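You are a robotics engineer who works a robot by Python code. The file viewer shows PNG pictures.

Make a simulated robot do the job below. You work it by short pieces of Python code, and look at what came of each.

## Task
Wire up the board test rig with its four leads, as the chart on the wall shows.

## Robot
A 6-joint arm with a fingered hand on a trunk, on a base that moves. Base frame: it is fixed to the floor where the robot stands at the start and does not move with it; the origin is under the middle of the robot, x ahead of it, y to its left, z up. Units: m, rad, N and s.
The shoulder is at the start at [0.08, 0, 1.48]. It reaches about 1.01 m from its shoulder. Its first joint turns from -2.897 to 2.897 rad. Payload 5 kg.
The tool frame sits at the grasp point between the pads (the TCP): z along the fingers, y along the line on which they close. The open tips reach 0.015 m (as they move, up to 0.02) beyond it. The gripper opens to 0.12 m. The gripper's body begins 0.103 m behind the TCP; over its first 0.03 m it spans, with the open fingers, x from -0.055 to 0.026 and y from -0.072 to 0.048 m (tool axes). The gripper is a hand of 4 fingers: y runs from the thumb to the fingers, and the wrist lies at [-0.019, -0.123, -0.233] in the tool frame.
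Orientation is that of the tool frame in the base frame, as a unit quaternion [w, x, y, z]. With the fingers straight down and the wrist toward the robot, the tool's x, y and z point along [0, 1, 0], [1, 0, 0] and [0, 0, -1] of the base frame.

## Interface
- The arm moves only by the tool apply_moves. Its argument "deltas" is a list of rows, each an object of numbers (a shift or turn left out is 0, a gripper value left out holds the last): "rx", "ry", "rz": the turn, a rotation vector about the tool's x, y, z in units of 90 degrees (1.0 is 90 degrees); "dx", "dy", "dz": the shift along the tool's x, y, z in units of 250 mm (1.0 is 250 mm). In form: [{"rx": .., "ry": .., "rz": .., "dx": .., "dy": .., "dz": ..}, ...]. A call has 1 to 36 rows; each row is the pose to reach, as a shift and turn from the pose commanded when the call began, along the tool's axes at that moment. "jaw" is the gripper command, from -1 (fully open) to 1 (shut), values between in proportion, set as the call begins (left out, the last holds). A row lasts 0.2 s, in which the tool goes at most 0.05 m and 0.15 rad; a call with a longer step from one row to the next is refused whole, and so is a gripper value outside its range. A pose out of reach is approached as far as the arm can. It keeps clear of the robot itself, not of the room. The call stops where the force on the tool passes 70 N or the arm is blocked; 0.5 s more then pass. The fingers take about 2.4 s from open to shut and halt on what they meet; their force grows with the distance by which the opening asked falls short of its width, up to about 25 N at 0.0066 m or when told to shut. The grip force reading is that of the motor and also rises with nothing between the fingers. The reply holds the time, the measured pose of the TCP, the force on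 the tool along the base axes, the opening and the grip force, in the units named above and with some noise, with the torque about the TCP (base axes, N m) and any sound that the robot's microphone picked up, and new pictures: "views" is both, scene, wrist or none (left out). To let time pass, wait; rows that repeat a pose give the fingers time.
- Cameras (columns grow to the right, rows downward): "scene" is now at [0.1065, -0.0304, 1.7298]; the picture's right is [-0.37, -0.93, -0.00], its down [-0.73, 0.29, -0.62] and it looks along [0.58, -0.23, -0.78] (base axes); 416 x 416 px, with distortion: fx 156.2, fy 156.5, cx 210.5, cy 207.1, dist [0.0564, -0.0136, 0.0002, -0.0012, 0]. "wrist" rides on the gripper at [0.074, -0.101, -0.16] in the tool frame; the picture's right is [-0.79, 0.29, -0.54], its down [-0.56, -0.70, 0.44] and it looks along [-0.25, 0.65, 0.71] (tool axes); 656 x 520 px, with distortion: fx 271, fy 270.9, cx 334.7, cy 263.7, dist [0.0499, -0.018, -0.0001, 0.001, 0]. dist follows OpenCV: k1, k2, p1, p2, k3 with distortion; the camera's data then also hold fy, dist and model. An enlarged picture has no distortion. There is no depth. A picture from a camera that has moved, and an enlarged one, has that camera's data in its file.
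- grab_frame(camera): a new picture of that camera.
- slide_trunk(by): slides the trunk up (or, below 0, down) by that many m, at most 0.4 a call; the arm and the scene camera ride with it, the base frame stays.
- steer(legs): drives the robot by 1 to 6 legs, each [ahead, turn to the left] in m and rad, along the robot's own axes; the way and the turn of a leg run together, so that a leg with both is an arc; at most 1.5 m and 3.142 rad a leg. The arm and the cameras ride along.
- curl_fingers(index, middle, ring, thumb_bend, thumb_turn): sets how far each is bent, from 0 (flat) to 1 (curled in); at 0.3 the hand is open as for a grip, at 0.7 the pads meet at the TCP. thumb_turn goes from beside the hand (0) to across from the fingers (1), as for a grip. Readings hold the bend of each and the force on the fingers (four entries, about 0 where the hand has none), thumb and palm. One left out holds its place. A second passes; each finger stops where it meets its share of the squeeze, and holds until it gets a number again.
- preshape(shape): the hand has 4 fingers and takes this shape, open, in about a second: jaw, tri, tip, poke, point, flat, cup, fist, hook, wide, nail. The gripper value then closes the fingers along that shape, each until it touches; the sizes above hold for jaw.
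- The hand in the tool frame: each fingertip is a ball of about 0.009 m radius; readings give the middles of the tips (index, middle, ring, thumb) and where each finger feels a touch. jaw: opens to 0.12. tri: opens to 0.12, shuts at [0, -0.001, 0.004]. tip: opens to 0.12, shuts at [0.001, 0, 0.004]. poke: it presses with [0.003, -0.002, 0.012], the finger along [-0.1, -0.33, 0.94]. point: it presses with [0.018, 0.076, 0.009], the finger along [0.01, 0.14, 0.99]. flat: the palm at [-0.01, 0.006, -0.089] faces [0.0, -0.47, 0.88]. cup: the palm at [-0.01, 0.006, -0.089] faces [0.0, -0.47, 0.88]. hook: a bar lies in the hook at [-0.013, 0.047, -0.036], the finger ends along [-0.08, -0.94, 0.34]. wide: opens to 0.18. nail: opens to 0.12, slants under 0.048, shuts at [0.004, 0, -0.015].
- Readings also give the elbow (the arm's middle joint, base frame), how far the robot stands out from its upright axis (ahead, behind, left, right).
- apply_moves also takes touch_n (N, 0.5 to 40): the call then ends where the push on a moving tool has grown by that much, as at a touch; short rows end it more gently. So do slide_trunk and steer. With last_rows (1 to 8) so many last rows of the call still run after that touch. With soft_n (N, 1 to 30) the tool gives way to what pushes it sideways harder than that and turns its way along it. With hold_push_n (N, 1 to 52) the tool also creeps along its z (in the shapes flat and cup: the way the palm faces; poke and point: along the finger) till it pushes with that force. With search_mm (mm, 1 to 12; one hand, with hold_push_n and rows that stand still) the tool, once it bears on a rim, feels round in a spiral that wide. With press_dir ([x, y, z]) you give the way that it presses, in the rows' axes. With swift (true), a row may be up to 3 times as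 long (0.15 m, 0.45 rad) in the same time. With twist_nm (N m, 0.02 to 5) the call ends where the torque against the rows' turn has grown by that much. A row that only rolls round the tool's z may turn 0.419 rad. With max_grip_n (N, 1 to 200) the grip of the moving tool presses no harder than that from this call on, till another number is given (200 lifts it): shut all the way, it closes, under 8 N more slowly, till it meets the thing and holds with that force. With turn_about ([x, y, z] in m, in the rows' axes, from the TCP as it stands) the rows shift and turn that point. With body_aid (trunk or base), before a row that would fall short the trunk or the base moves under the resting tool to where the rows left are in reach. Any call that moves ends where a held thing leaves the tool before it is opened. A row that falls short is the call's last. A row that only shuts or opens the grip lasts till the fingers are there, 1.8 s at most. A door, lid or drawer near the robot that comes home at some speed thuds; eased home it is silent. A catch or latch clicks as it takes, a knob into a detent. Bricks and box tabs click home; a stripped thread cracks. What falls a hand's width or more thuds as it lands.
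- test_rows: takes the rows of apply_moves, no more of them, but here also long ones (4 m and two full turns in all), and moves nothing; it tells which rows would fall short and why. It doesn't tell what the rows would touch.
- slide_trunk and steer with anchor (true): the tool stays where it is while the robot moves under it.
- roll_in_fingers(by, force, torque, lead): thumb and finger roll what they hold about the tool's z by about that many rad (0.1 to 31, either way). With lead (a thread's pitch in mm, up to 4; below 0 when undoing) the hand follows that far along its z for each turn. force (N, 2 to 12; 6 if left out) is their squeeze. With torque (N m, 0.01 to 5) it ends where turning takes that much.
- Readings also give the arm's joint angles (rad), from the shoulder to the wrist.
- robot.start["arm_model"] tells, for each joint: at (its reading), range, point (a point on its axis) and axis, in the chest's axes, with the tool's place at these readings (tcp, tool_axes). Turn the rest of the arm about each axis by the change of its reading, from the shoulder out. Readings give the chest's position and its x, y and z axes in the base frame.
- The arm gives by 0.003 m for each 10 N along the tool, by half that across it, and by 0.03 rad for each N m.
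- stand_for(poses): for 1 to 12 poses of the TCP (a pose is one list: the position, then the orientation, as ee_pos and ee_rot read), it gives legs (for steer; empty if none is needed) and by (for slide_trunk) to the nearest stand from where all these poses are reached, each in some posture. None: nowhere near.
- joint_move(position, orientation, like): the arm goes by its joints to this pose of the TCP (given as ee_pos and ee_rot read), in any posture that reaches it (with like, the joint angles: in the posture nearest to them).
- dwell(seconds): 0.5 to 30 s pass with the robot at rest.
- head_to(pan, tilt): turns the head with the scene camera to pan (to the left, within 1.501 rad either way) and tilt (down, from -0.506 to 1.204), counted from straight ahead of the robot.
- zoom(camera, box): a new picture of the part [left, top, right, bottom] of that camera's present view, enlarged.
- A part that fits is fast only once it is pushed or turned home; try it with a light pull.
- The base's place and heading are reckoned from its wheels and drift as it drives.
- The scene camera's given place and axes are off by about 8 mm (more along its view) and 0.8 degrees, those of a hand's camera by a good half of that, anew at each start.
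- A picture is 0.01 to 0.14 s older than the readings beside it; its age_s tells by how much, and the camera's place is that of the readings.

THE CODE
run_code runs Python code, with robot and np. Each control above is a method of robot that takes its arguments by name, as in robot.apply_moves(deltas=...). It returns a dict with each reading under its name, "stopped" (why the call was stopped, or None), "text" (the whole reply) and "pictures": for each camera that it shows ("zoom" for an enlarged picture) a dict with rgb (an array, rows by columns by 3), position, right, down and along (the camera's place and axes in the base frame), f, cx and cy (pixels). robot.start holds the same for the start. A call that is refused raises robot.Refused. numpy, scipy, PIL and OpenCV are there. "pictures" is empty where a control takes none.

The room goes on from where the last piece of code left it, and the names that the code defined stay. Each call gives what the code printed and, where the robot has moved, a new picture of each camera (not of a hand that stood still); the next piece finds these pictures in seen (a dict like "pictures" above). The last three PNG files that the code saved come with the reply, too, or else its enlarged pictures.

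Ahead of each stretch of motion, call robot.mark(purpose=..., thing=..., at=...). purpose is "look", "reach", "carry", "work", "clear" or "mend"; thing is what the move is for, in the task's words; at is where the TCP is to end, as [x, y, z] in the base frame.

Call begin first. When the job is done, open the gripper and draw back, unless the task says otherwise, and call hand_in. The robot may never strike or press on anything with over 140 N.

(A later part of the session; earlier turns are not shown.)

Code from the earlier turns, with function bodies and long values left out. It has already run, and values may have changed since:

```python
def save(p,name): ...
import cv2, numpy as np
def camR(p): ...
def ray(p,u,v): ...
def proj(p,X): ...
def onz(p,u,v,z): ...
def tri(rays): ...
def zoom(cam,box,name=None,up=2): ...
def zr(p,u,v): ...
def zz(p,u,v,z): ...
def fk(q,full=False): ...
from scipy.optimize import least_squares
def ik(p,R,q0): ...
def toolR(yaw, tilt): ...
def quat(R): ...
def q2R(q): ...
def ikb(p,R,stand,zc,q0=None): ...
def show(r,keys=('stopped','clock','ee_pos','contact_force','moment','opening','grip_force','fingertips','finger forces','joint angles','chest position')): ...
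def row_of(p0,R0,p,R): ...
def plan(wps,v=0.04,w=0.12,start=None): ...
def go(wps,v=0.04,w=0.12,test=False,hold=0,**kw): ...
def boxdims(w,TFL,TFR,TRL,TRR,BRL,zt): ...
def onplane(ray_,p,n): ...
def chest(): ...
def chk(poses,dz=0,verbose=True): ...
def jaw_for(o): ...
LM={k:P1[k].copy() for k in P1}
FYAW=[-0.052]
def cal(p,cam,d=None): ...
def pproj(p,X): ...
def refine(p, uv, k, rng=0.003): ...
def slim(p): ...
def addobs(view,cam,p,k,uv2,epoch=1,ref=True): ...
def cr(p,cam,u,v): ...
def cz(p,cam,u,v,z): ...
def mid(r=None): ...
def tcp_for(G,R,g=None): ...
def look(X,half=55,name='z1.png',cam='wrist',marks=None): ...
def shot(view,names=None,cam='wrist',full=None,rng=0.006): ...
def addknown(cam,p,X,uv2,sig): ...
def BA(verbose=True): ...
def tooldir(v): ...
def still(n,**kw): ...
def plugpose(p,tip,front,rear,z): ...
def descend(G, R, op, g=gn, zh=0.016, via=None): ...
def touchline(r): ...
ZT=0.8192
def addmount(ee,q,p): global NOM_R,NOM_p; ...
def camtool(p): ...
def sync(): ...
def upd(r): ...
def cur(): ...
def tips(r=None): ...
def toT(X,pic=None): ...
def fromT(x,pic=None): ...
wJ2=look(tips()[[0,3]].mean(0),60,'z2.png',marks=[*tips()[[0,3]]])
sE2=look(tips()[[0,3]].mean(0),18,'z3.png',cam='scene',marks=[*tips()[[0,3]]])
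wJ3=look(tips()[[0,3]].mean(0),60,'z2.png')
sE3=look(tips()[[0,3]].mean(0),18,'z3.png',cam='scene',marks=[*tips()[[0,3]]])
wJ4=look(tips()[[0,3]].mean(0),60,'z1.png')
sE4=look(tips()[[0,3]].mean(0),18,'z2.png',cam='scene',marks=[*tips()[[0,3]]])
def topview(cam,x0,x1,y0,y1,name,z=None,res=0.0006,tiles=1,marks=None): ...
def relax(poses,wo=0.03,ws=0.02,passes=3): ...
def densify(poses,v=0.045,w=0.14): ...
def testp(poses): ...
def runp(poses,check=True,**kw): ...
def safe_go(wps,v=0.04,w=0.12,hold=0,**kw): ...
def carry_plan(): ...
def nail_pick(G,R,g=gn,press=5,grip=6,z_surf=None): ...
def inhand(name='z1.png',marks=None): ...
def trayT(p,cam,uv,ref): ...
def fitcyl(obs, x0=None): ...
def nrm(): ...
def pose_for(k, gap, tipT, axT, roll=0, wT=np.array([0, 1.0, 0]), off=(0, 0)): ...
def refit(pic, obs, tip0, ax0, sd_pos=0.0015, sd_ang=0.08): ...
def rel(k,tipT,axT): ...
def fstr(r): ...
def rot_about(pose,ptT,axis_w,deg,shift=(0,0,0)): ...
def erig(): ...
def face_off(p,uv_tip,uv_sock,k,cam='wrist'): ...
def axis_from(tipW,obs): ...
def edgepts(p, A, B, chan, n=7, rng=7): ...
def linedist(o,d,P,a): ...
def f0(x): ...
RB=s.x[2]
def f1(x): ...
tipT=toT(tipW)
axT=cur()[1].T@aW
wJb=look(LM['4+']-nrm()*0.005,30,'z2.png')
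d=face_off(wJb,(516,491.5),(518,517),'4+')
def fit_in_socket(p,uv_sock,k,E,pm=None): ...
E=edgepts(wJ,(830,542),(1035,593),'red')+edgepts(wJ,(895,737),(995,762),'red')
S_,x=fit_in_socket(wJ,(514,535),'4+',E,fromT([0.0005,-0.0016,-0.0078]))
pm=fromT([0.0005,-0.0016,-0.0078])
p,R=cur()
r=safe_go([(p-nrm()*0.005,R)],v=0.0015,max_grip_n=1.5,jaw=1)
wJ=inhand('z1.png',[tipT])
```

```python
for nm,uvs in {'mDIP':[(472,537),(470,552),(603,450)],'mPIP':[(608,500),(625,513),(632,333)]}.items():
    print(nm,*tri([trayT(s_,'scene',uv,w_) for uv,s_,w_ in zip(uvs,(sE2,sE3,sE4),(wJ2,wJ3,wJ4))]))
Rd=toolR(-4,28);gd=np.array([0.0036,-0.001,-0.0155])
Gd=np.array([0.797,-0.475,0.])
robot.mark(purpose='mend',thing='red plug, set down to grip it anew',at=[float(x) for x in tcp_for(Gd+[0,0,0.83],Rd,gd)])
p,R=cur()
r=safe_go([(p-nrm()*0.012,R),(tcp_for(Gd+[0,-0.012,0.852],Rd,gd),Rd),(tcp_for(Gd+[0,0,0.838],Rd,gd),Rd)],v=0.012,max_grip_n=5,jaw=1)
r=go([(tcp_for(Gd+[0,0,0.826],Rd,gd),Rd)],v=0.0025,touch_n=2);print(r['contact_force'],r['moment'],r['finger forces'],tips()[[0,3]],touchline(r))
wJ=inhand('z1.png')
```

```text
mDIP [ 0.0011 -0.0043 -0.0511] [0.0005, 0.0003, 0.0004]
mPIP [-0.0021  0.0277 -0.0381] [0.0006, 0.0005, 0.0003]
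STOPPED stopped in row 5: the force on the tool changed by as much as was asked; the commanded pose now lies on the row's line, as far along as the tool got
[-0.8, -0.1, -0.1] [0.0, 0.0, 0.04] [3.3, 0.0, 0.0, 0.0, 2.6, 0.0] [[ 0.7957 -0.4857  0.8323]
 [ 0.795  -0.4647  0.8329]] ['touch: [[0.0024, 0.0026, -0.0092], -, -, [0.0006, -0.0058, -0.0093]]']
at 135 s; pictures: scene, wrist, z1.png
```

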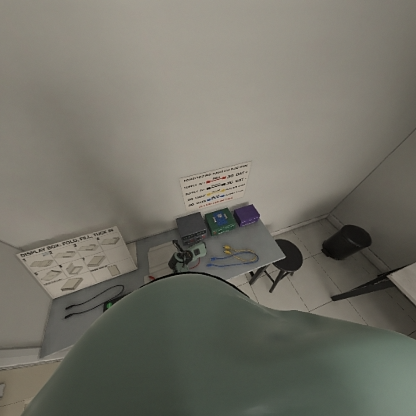

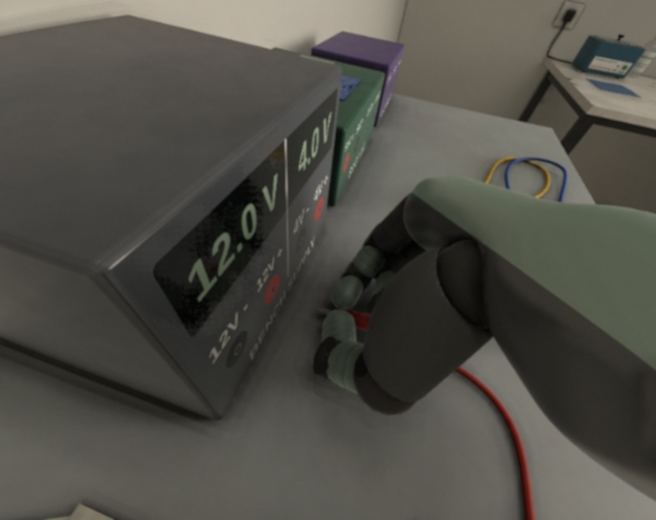

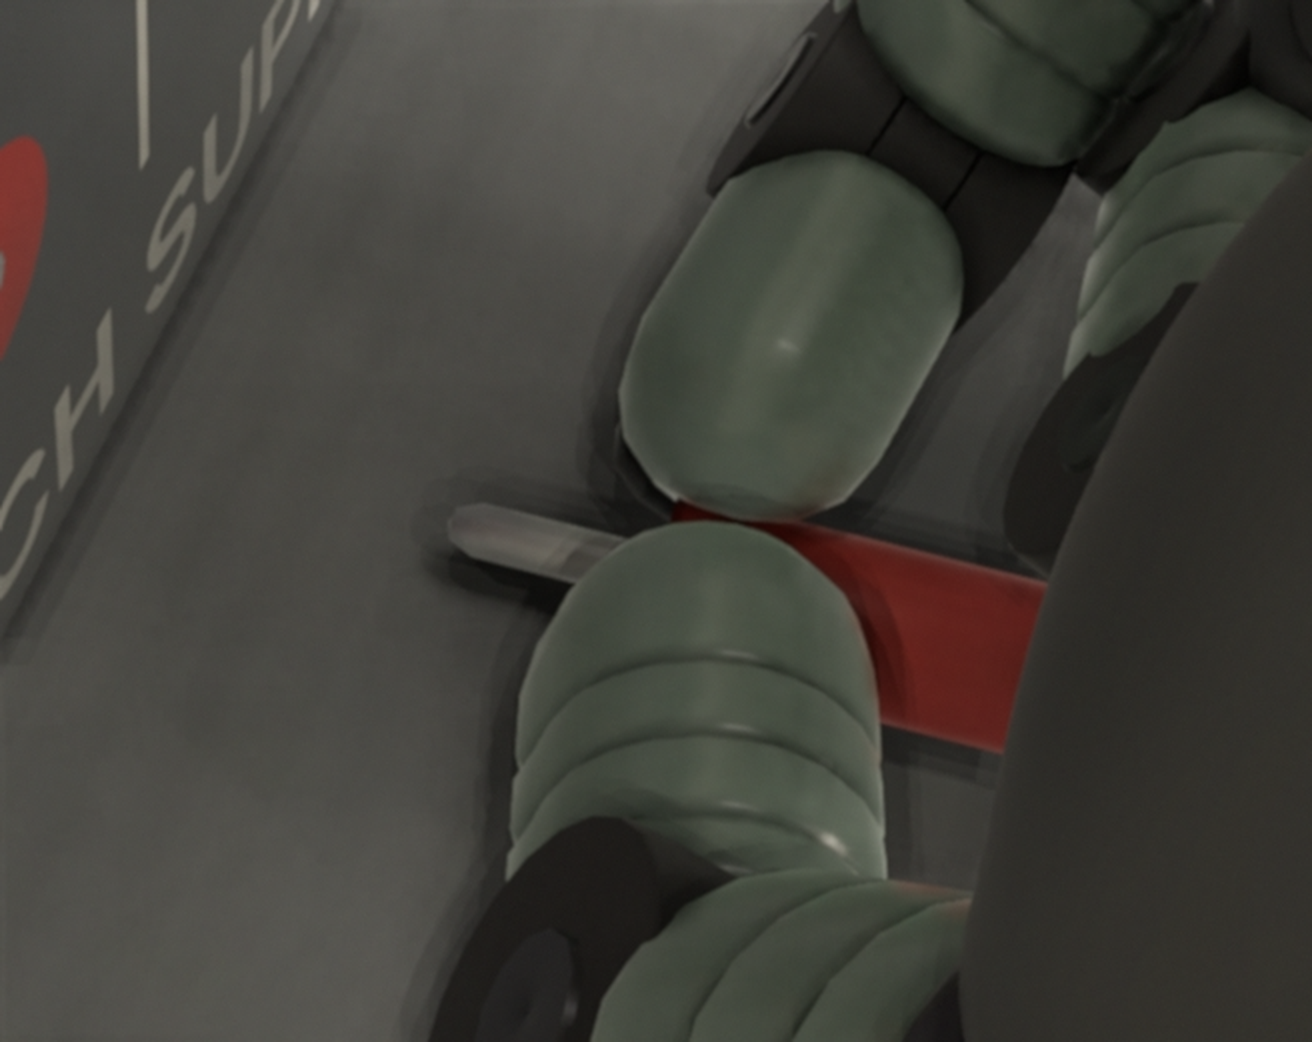

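```python
p,R=cur()
r=still(2,jaw=jaw_for(0.016),max_grip_n=200)
aW=np.array([np.cos(np.radians(-5)),np.sin(np.radians(-5)),0])
r=safe_go([(p+[0,0,0.002]-aW*0.008,R),(p+[0,0,0.002]-aW*0.030,R)],v=0.01);show(r,('opening','contact_force','finger forces','fingertips'));print(tips()[[0,3]])
wJ=zoom('wrist',[255,255,395,366],'z1.png')
```

```text
opening : 0.0172
contact_force : [-0.3, -0.4, 0.2]
finger forces : [0.0, 0.0, 0.0, 0.0, 0.0, 0.0]
fingertips : [[0.005, 0.0178, -0.0143], [-0.0126, -0.0044, -0.0558], [-0.0329, -0.0096, -0.0661], [0.0032, -0.0174, -0.0169]]
[[ 0.7651 -0.4911  0.8353]
 [ 0.7647 -0.4558  0.8367]]
at 138 s; pictures: scene, wrist, z1.png
```

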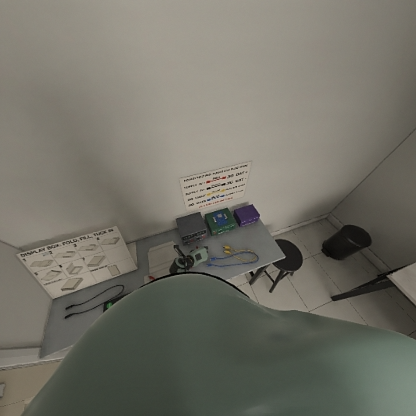

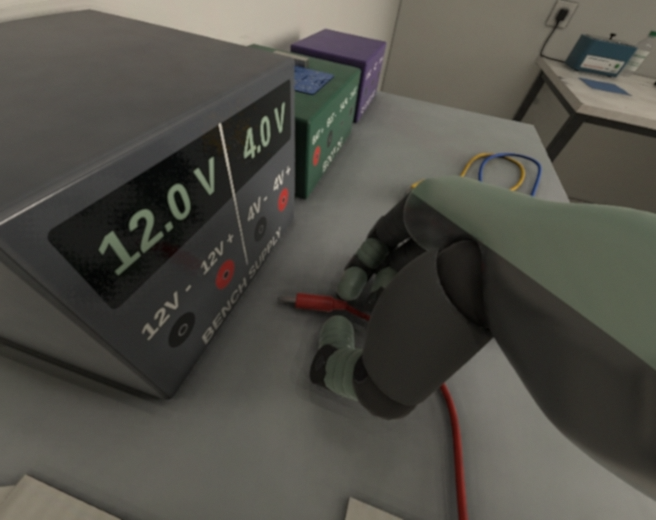

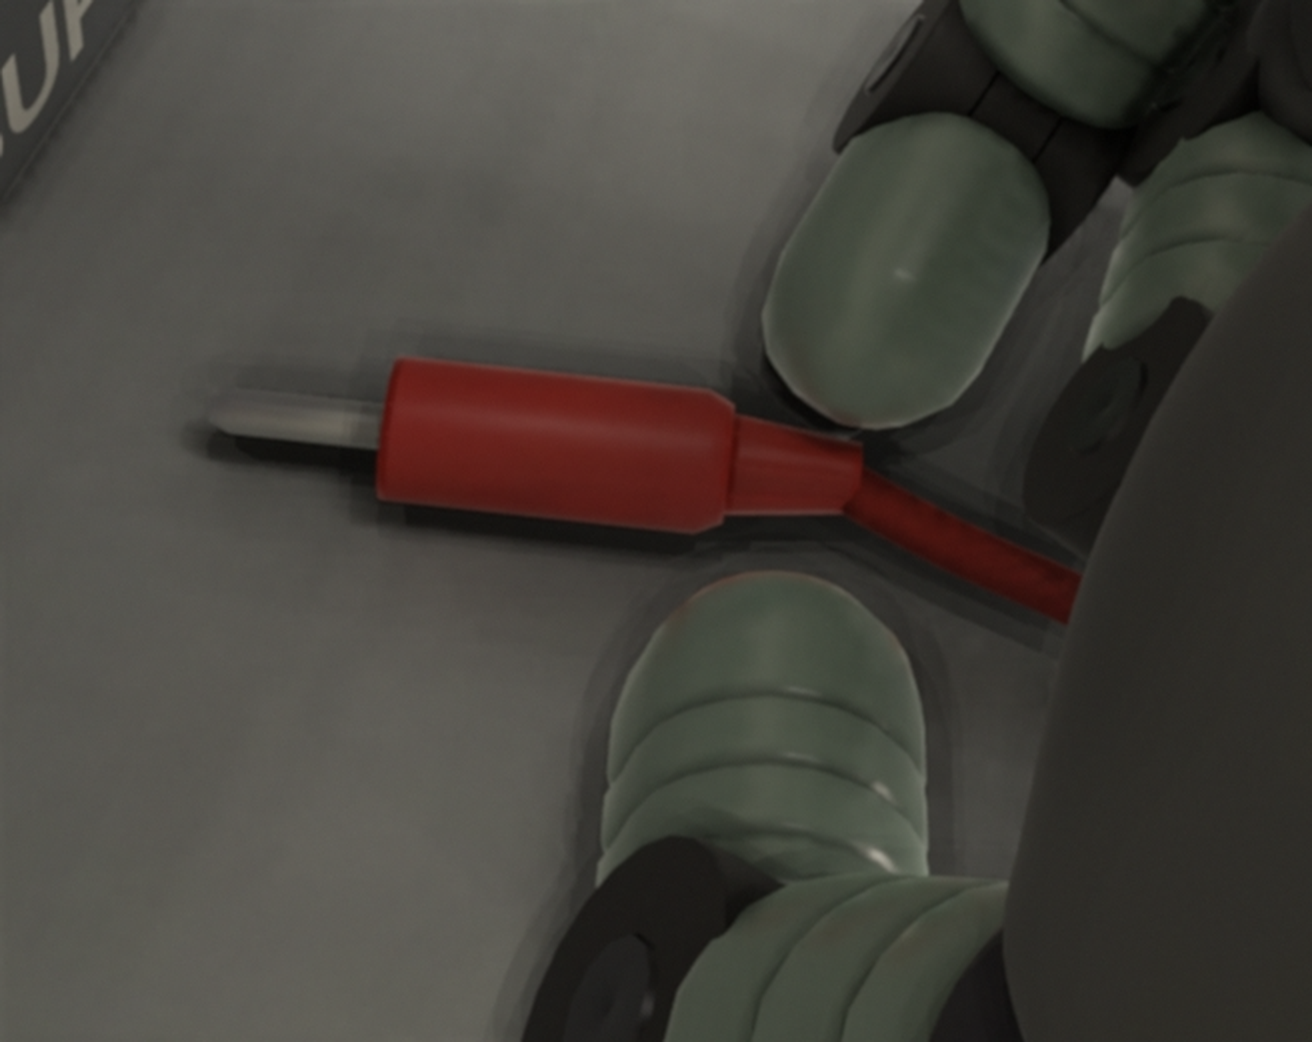

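```python
T,F,a,yaw=plugpose(wJ,(210,413),(381,428),(731,465),ZT+RB)
B=cz(wJ,'wrist',731,465,ZT+RB);print('tail',cz(wJ,'wrist',857,478,ZT+RB))
G=B-a*0.0042;Rg=toolR(yaw,28);g=np.array([0.004,-0.0016,-0.0155])
robot.mark(purpose='reach',thing='red lead, plug behind its shoulder',at=[float(x) for x in tcp_for([G[0],G[1],0.83],Rg,g)])
def nail_close(G,R,g,press=5,grip=7,z=None,hmax=0.0135):
    z=ZT if z is None else z
    r=go([(tcp_for([G[0],G[1],z+0.0155],R,g),R),(tcp_for([G[0],G[1],z+0.005],R,g),R)],v=0.0025,w=0.04,touch_n=2.5)
    print('touch',r['contact_force'],r['moment'],r['finger forces'],tips()[[0,3]][:,2],touchline(r))
    r=still(2,hold_push_n=press,press_dir=tooldir([0,0,-1]));print('press',r['contact_force'],r['finger forces'],tips()[[0,3]][:,2])
    if tips()[[0,3]][:,2].min()>z+hmax or max(r['finger forces'][1:3]+r['finger forces'][5:])>1: print('TOO HIGH');return None
    r=still(5,jaw=1,max_grip_n=grip,hold_push_n=press,press_dir=tooldir([0,0,-1]))
    show(r,('opening','grip_force','finger forces','fingertips','contact_force'));print(tips()[[0,3]][:,2],touchline(r));return r
r=nail_close(G,Rg,g)
wI=zoom('wrist',[255,255,395,366],'z1.png')
```

```text
tip [ 0.8124 -0.4731  0.8246] front [ 0.7997 -0.4757  0.8246] rear [ 0.7732 -0.4807  0.8246] yaw 10.9 len 0.013 0.027
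tail [ 0.7636 -0.4825  0.8246]
STOPPED stopped in row 11: the force on the tool changed by as much as was asked; the commanded pose now lies on the row's line, as far along as the tool got
touch [0.6, -0.6, 0.2] [0.0, 0.0, 0.01] [0.1, 0.1, 0.0, 0.1, 0.6, 0.0] [0.8298 0.8313] ['touch: [-, -, -, [-0.0017, -0.0172, -0.0071]]']
press [0.1, 0.4, 4.3] [0.1, 0.0, 0.0, 0.1, 4.1, 0.1] [0.8294 0.8309]
opening : 0.0039
grip_force : 7.0
finger forces : [6.0, 0.1, 0.0, 0.0, 10.5, 0.0]
fingertips : [[0.0049, 0.0087, -0.0152], [-0.0123, -0.0041, -0.0638], [-0.033, -0.0077, -0.0735], [0.0034, -0.0126, -0.0172]]
contact_force : [-0.5, 0.0, 4.5]
[0.8309 0.8319] ['mean force: [-0.47, 0.28, 4.39]', 'touch: [[0.007, 0.0028, -0.0093], -, -, [0.0015, -0.0091, -0.0074]]']
at 143 s; pictures: scene, wrist, z1.png
```

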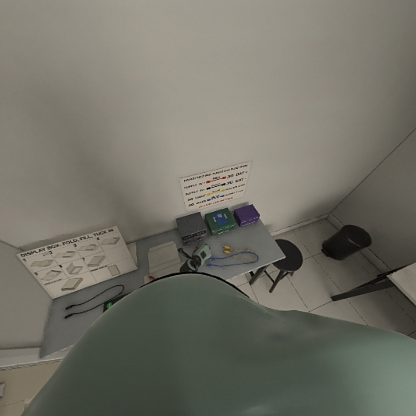

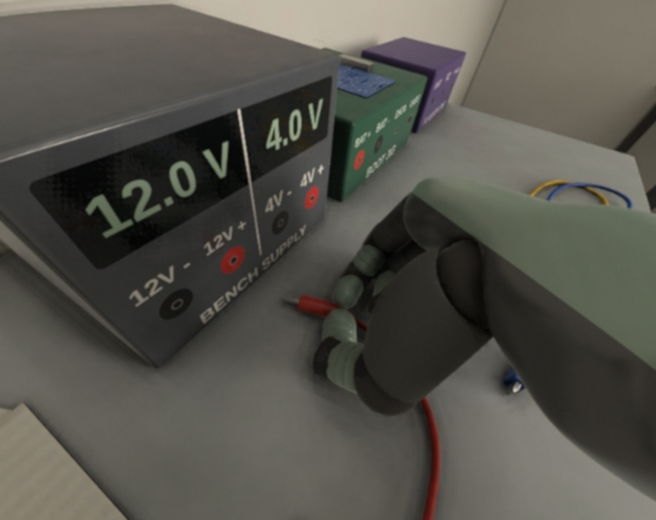

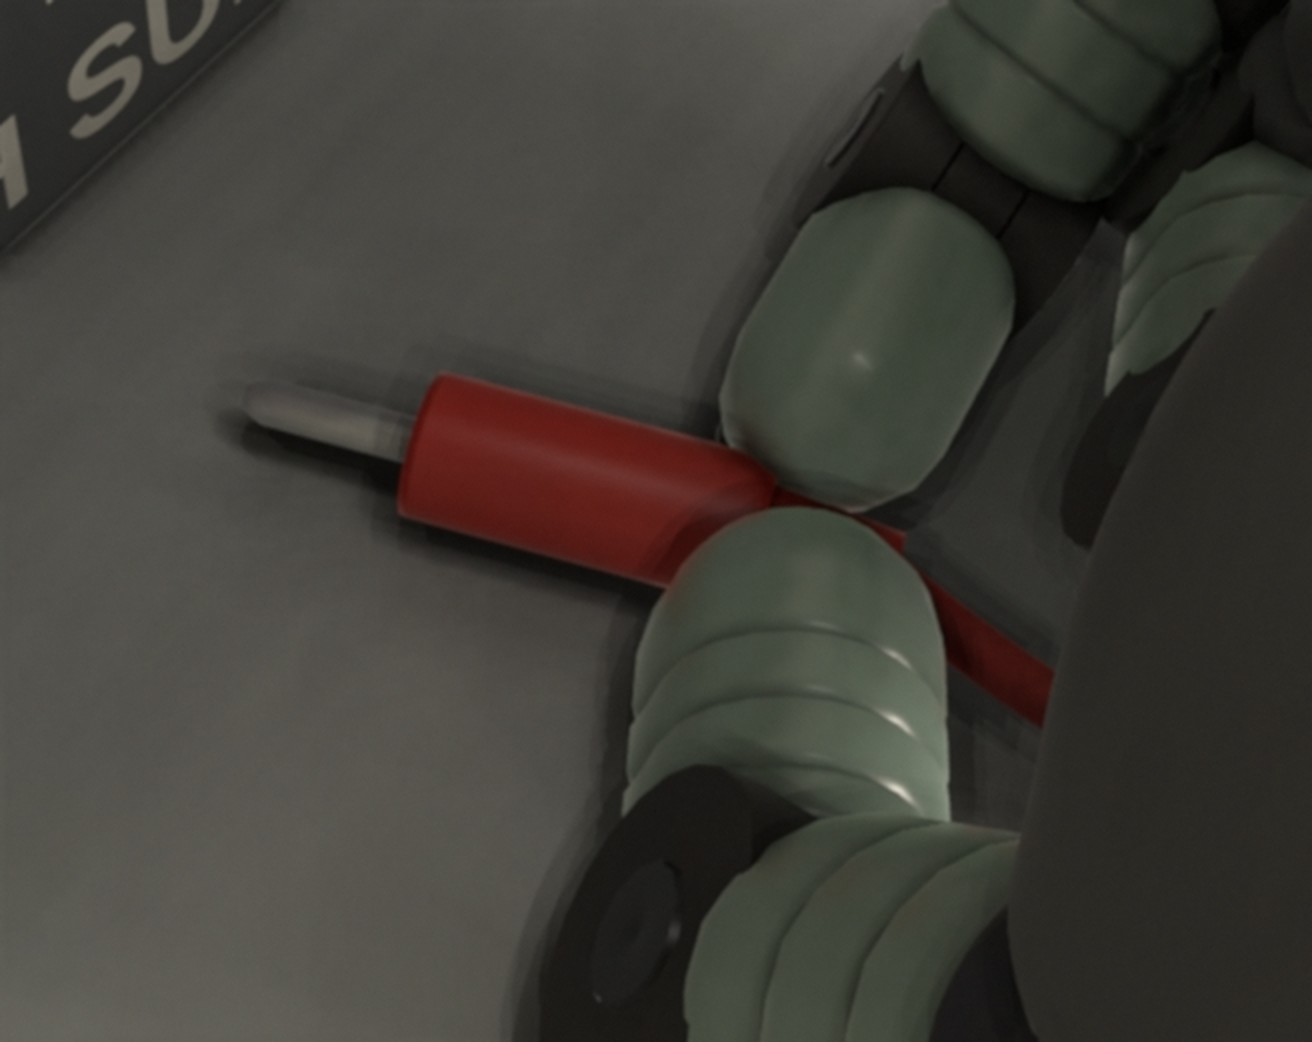

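```python
H0=np.array([toT(cz(wI,'wrist',*x,ZT+RB),wI) for x in [(243,400),(412,444),(770,520)]]);print(H0)
shot('w13',names=['12+','4-','4+','B+'],rng=0.004)
robot.mark(purpose='carry',thing='red plug to SUPPLY 4V+',at=[0.785,-0.54,0.85])
p,R=cur()
r=safe_go([(p+[0,0,0.018],R)],v=0.007,hold=1);show(r,('opening','finger forces','fingertips'));print(touchline(r))
BOX=[255,255,395,366]
def inhand(name='z1.png',marks=None):
    p=zoom('wrist',BOX,name)
    if marks is not None:
        im=cv2.imread(name)
        for q in pproj(cal(p,'wrist'),fromT(np.array(marks),p))*2+.5: cv2.drawMarker(im,(int(round(q[0])),int(round(q[1]))),(255,255,0),cv2.MARKER_CROSS,14,1)
        cv2.imwrite(name,im)
    return p
wJ=inhand('z1.png',H0)
```

```text
[[ 0.0401 -0.0042  0.0108]
 [ 0.0286 -0.0033  0.0046]
 [ 0.0049 -0.     -0.0081]]
w13 {'12+': (0.87, 0.0012, [8.7, -3.9]), '4-': (0.83, 0.0015, [7.7, -3.5]), '4+': (0.85, 0.0028, [9.8, 1.1]), 'B+': (0.85, 0.0033, [9.0, -5.4])}
opening : 0.0027
finger forces : [2.7, 0.1, 0.1, 0.1, 2.6, 0.1]
fingertips : [[0.0053, 0.0101, -0.0136], [-0.0122, -0.004, -0.0653], [-0.0331, -0.0068, -0.0734], [0.0034, -0.0126, -0.0172]]
['touch: [[0.0073, 0.0029, -0.0083], -, -, [0.006, -0.0074, -0.0079]]']
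at 144 s; pictures: scene, wrist, z1.png
```

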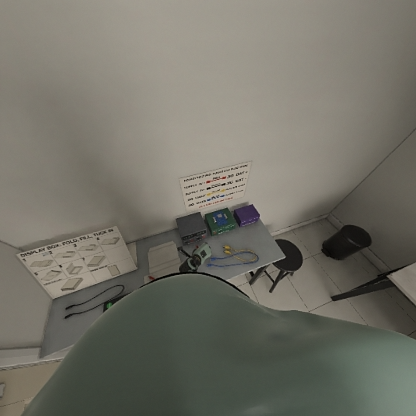

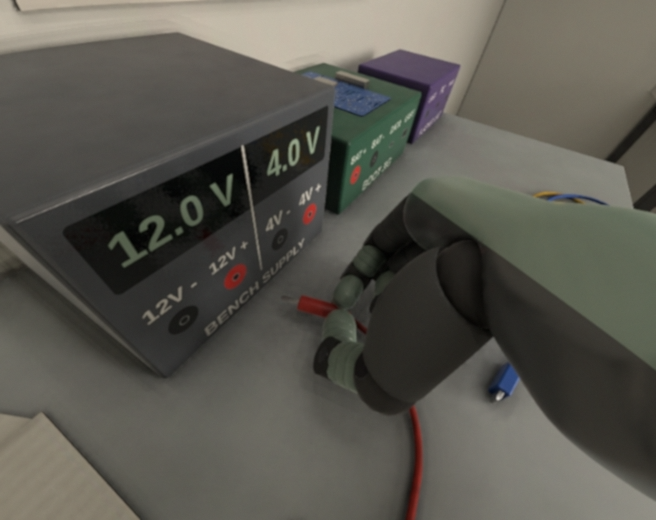

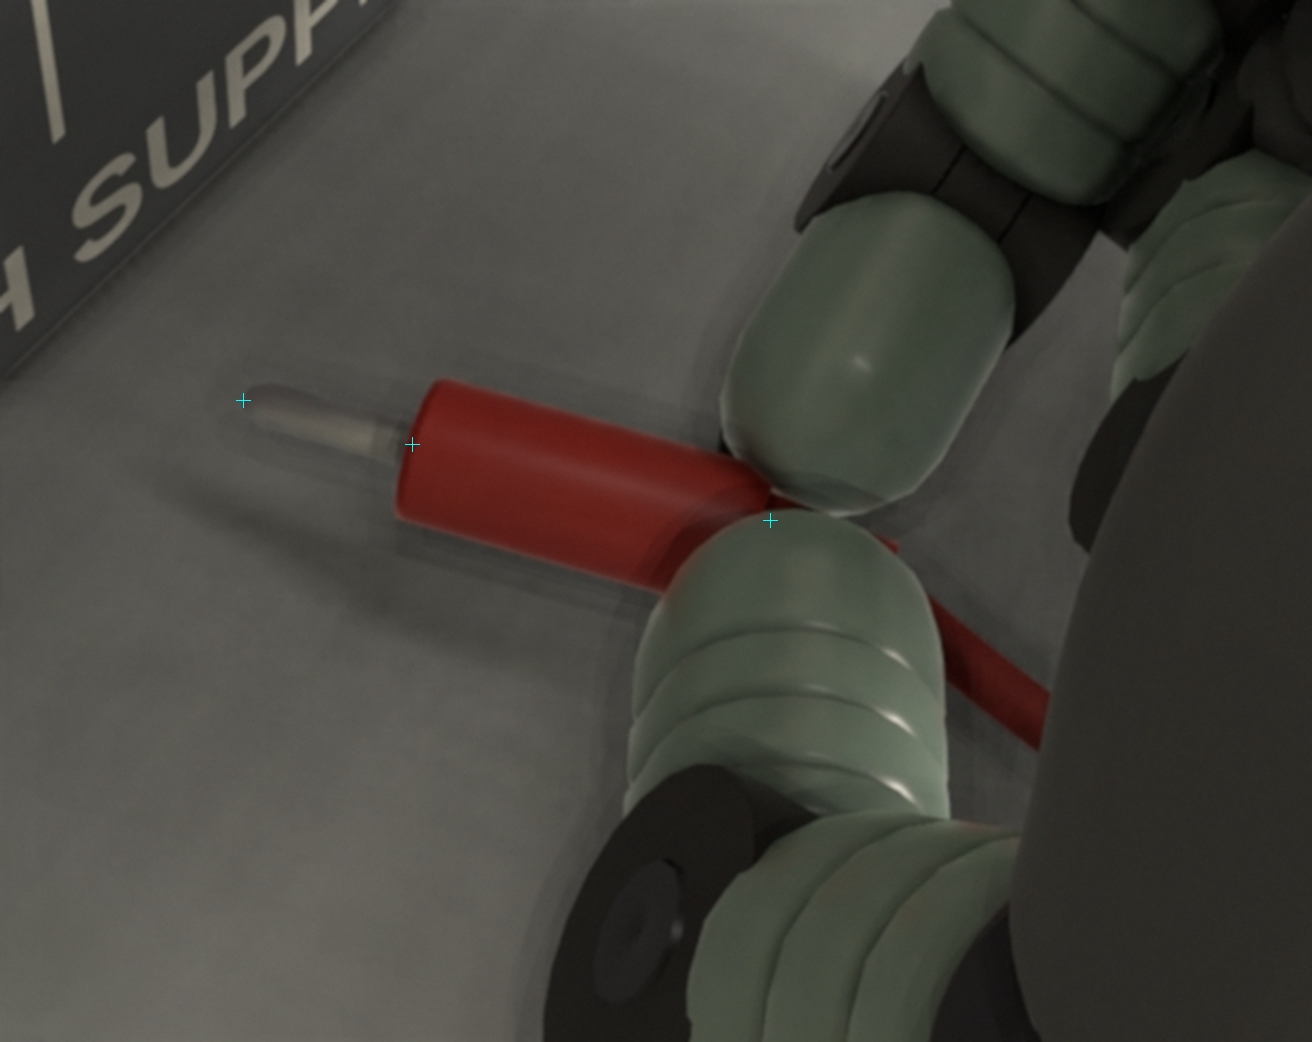

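```python
tipT=H0[0]+[0,0,0.0006];axT=(H0[0]-H0[2])/np.linalg.norm(H0[0]-H0[2])
r=safe_go([pose_for('4+',0.016,tipT,axT,off=(0.018,-0.003)),pose_for('4+',0.0035,tipT,axT)],v=0.014,w=0.07,hold=1);print(rel('4+',tipT,axT),fstr(r),touchline(r))
wJ=inhand('z1.png',[toT(LM['4+']),tipT])
wJb=look(LM['4+']-nrm()*0.005,30,'z2.png')
sE=look(LM['4+']-nrm()*0.01,12,'z3.png',cam='scene')
```

```text
depth -2.6 left 0.2 up -0.0 mm; yaw -0.0 pitch 0.2 F back -0.4 left 0.6 up -0.4 fingers [2.7, 0.0, 0.0, 0.0, 2.6, 0.1] open 0.0027 ['touch: [[0.0073, 0.0025, -0.0082], -, -, [0.0055, -0.0065, -0.0075]]']
at 146 s; pictures: scene, wrist, z1.png, z2.png, z3.png
```

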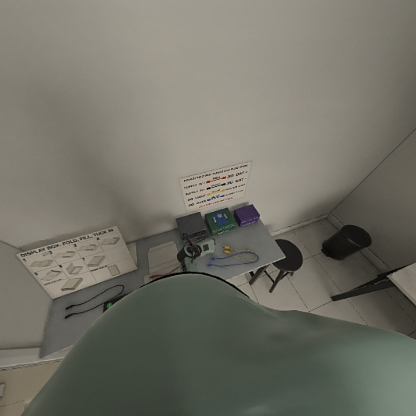

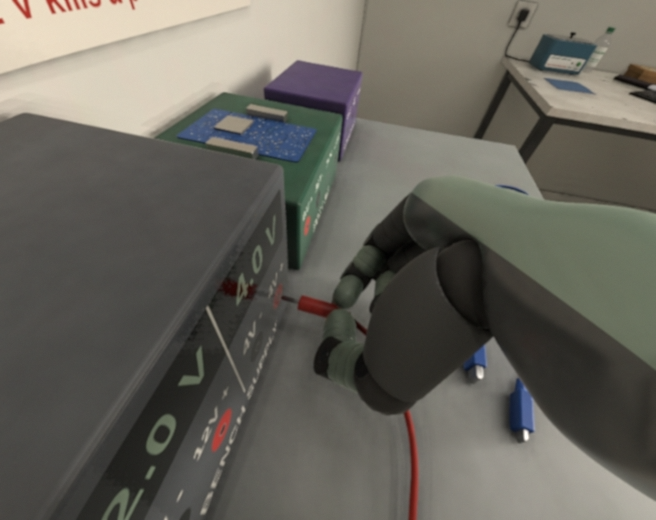

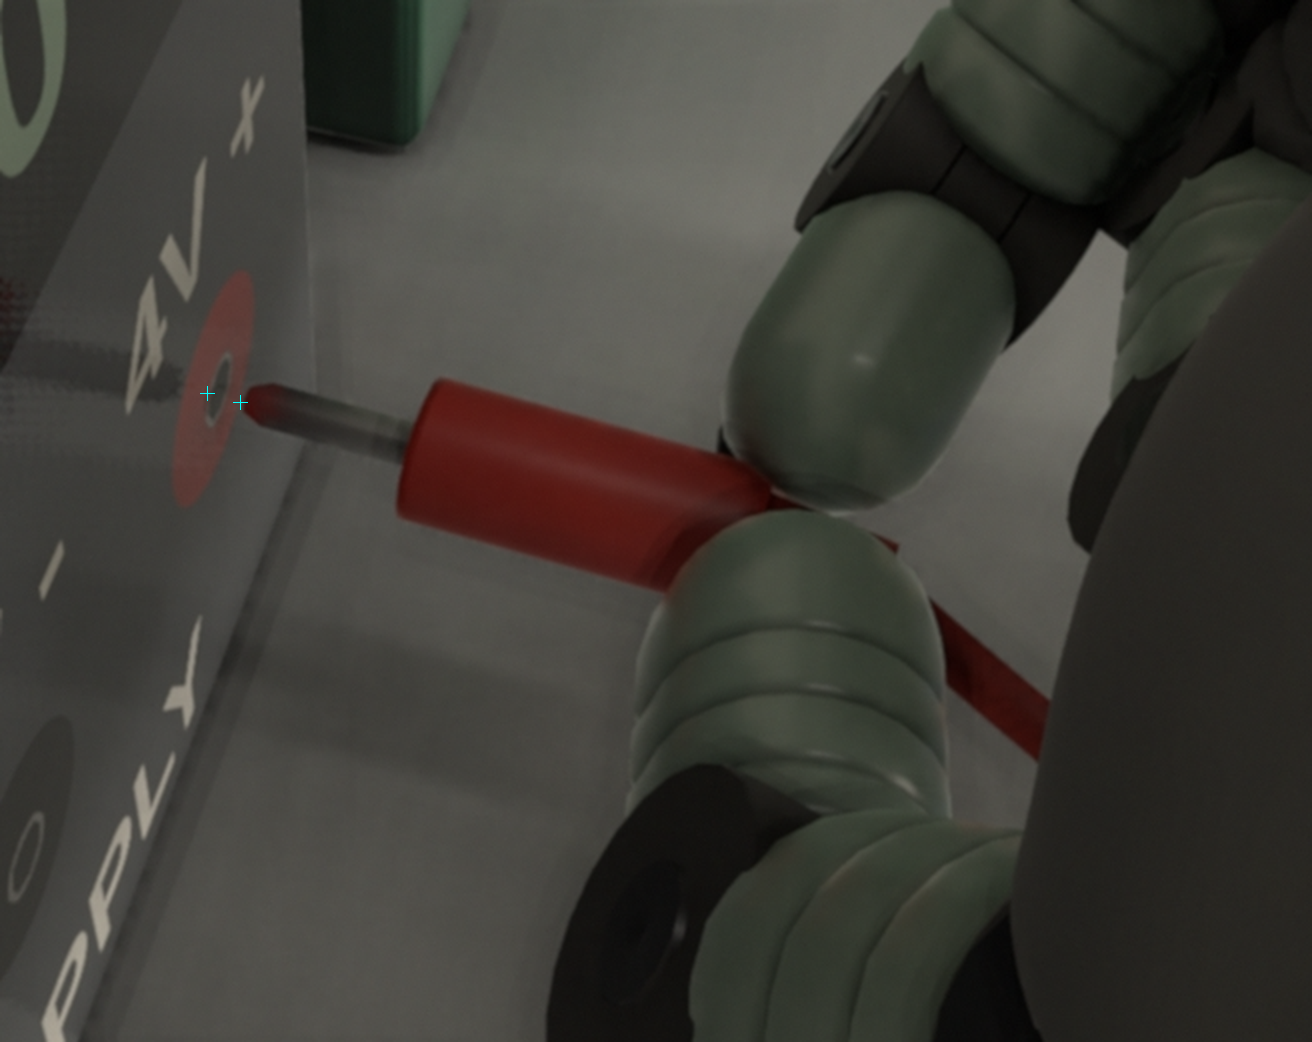

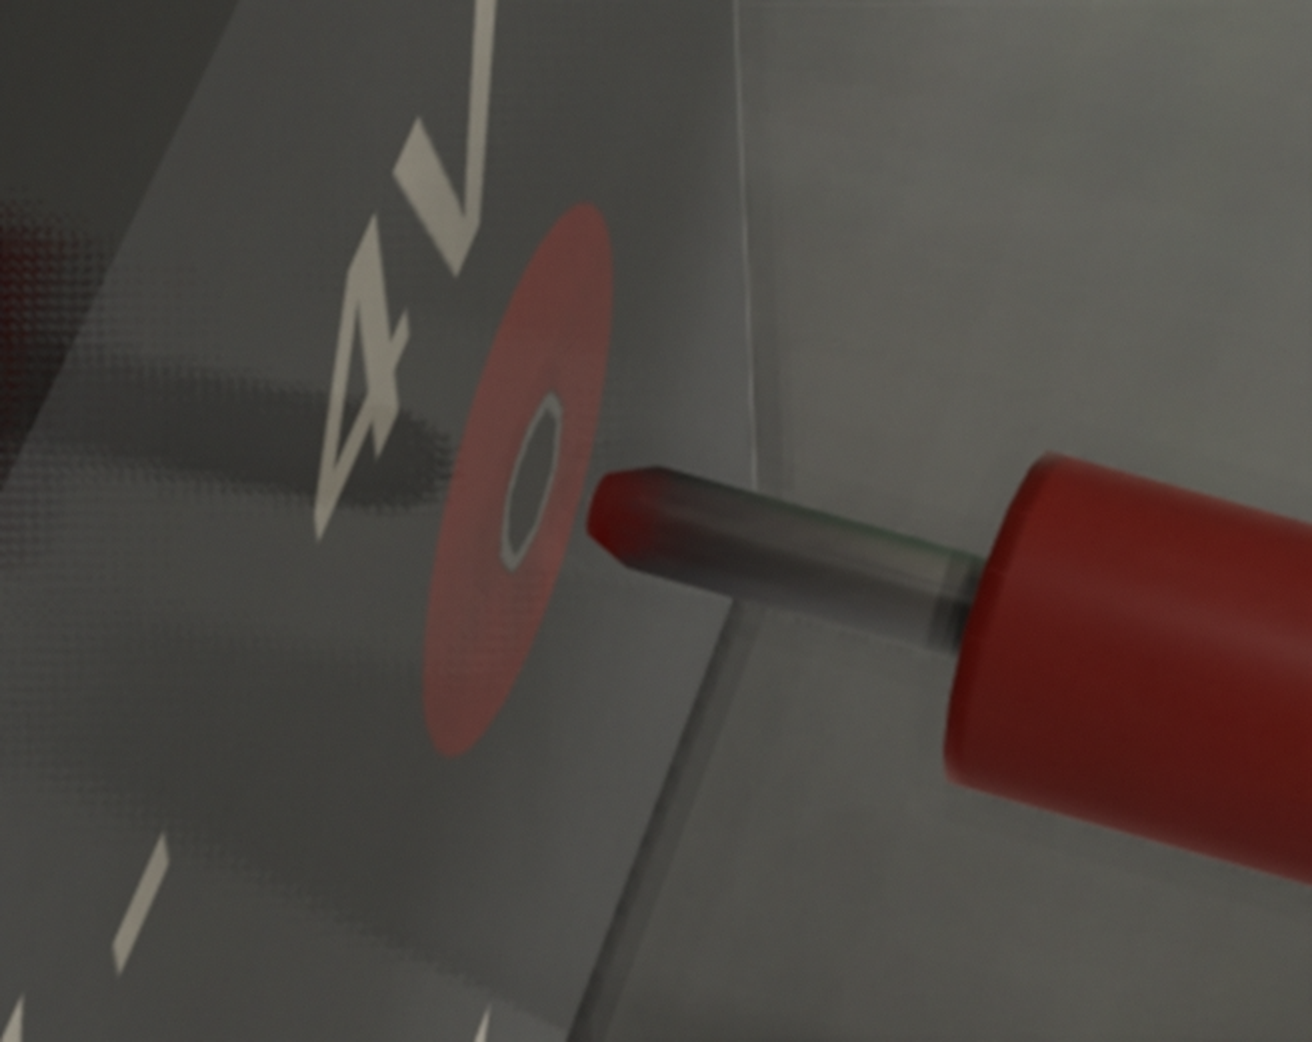

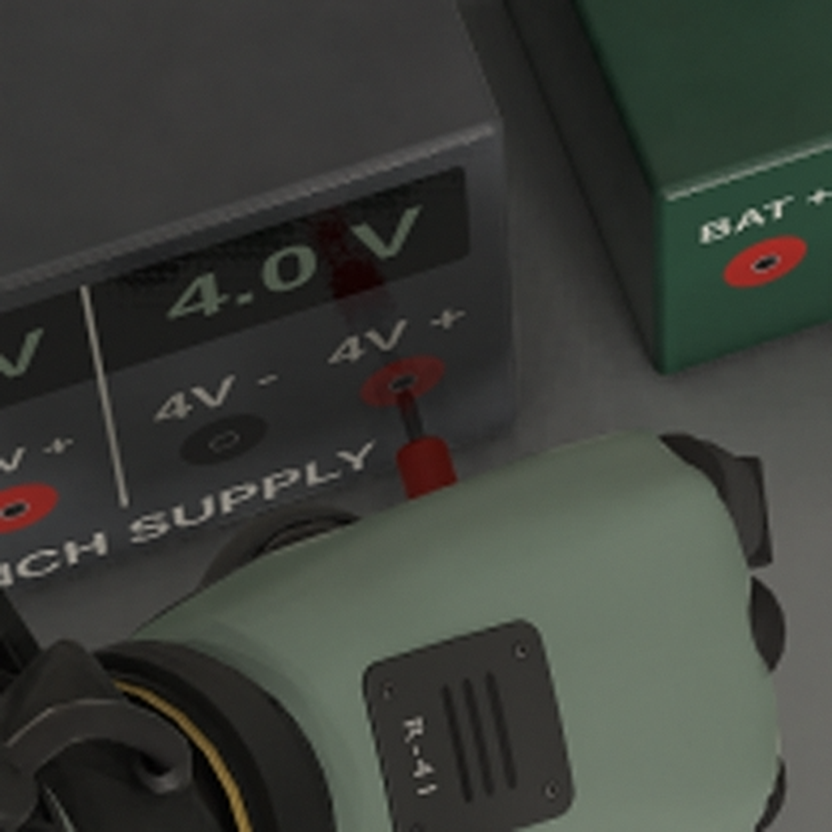

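```python
def rel2(k,wp,w_tip,w_sock,sp,s_tip,s_sock):
    # tip relative to the socket, each camera shifted so that its socket ray hits the socket
    rays=[]
    for p,cam,t,s_ in ((wp,'wrist',w_tip,w_sock),(sp,'scene',s_tip,s_sock)):
        o,ds=cr(p,cam,*s_);o2,dt=cr(p,cam,*t);sh=LM[k]-(o+ds*((LM[k]-o)@ds));rays.append((o+sh,dt))
    X,e=tri(rays);d=X-LM[k];print('two cameras: gap %.1f left %.1f up %.1f'%(-d@nrm()*1e3,-d@erig()*1e3,d[2]*1e3),e);return d
d1=face_off(wJb,(520,486),(532,481),'4+')
d2=rel2('4+',wJb,(590,505),(532,481),sE,(404,392),(402,382))
d=(d1+d2-nrm()*(d2@nrm()))/2
robot.mark(purpose='work',thing='red plug into SUPPLY 4V+',at=[float(x) for x in cur()[0]+nrm()*0.016])
p,R=cur()
r=go([(p-d,R),(p-d+nrm()*0.012,R)],v=0.0015,touch_n=4);print(rel('4+',tipT,axT),fstr(r),touchline(r))
wJ=inhand('z1.png',[tipT])
```

```text
tip - socket: left 1.0 up 1.1 mm socket vs fit [-0.2 -2.3 -2.9]
two cameras: gap 2.0 left 0.3 up -0.3 [0.0001, 0.0001]
STOPPED stopped in row 10: the force on the tool changed by as much as was asked; the commanded pose now lies on the row's line, as far along as the tool got
depth 5.3 left 0.2 up 0.6 mm; yaw 0.0 pitch 0.4 F back -1.3 left -0.8 up 0.1 fingers [6.3, 0.1, 0.1, 0.0, 5.7, 0.1] open 0.0018 ['touch: [[0.007, 0.0046, -0.0077], -, -, [0.006, -0.006, -0.0074]]']
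at 149 s; pictures: scene, wrist, z1.png
```

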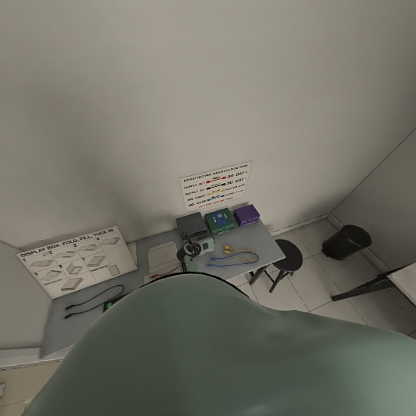

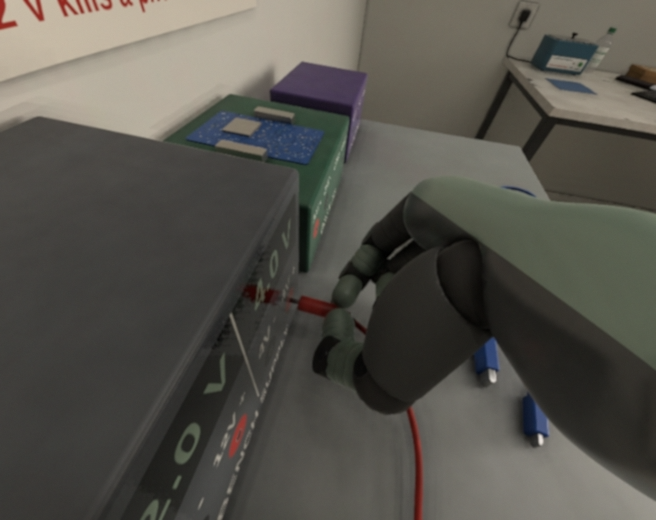

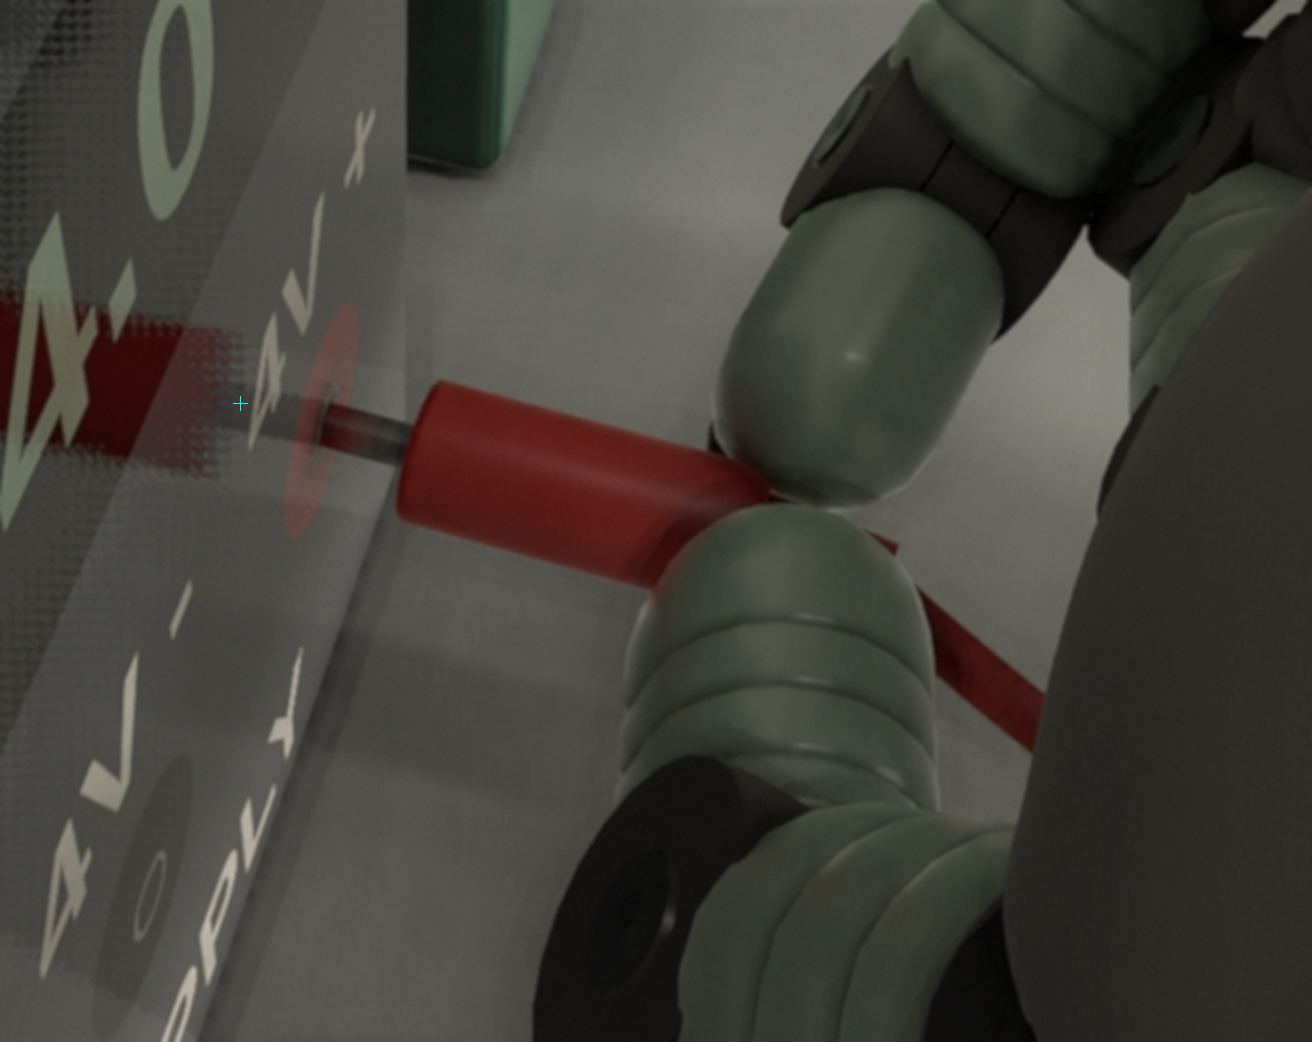

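```python
r=still(6,hold_push_n=10,press_dir=tooldir(nrm()),max_grip_n=12,jaw=1);print(rel('4+',tipT,axT),fstr(r),touchline(r),r['stopped'])
wJ=inhand('z1.png',[tipT])
```

```text
depth 8.0 left -0.3 up -1.5 mm; yaw -0.3 pitch 0.0 F back 7.7 left -1.8 up -0.1 fingers [15.6, 0.0, 0.0, 0.0, 9.4, 0.0] open 0.0021 ['mean force: [-6.37, -0.76, -0.03]', 'touch: [[0.0064, 0.0042, -0.0093], -, -, [0.0048, -0.0063, -0.0079]]'] None
at 150 s; pictures: scene, wrist, z1.png
```

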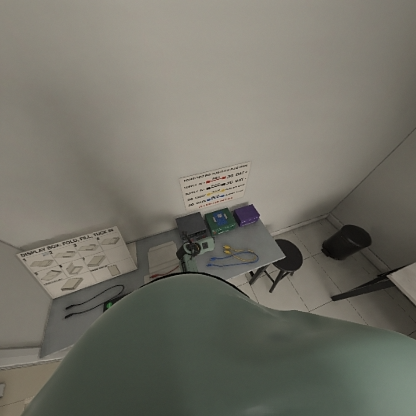

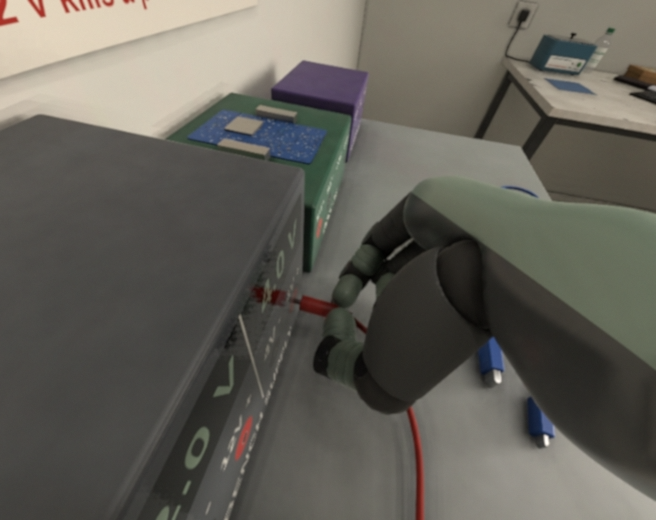

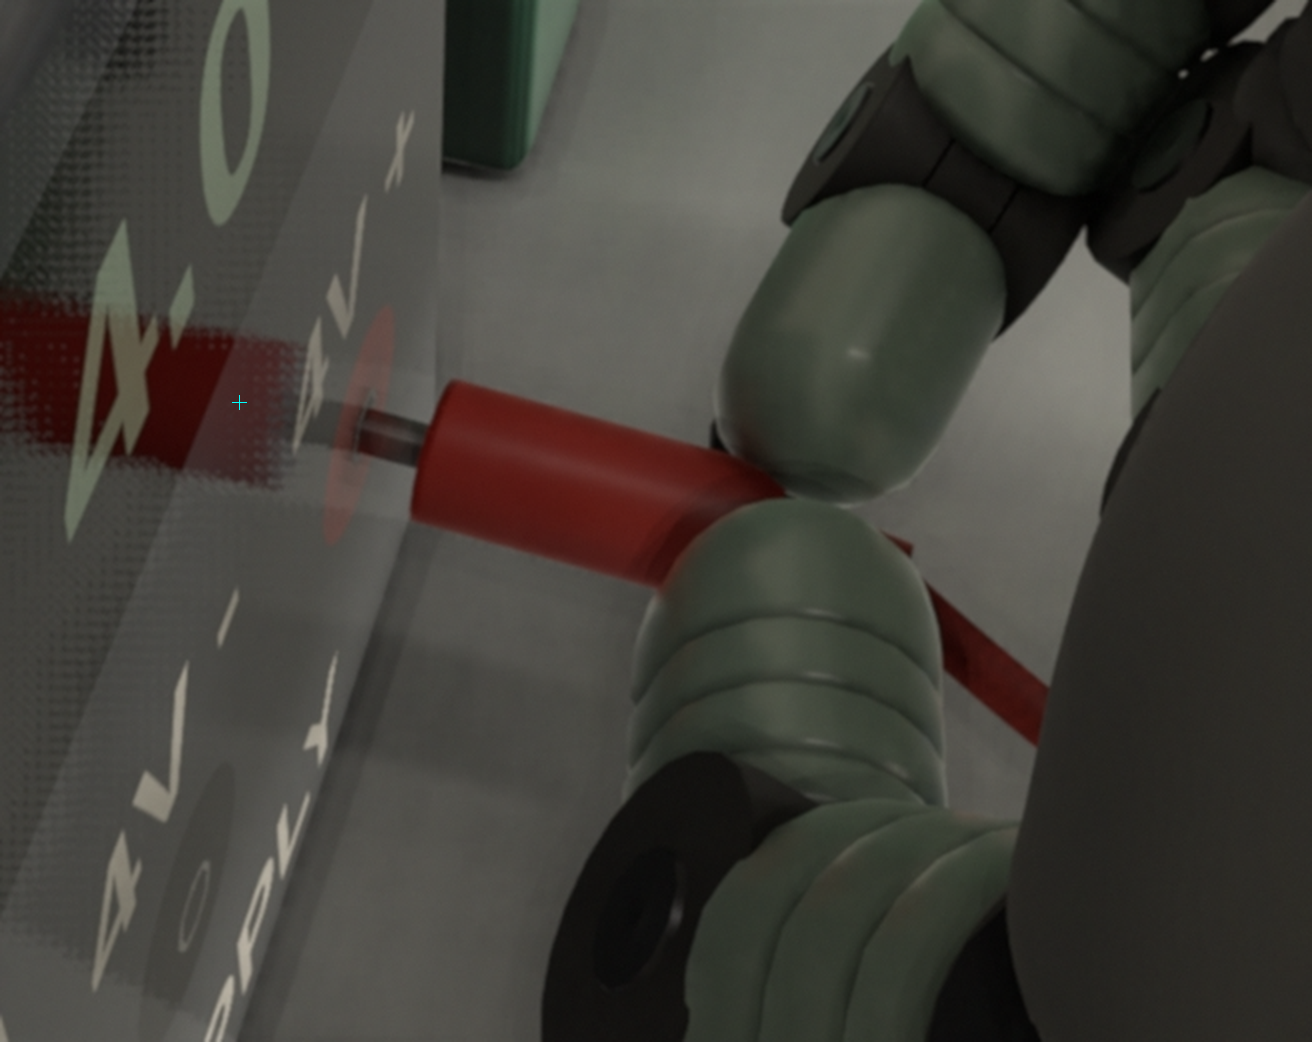

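```python
p,R=cur()
rows=[row_of(p,R,p+erig()*0.0006,R)]*7
r=upd(robot.apply_moves(deltas=rows,hold_push_n=14,press_dir=tooldir(nrm())));print(rel('4+',tipT,axT),fstr(r),touchline(r),r['stopped'])
wJ=inhand('z1.png',[tipT])
```

```text
depth 13.5 left -0.6 up -0.9 mm; yaw -0.2 pitch 0.2 F back 9.5 left -2.1 up 0.4 fingers [16.6, 0.0, 0.0, 0.0, 9.9, 0.0] open 0.002 ['mean force: [-11.57, -0.84, 0.53]', 'touch: [[0.0072, 0.0039, -0.0095], -, -, [0.0054, -0.0059, -0.0073]]', 'heard: snap'] None
at 152 s; pictures: scene, wrist, z1.png
```

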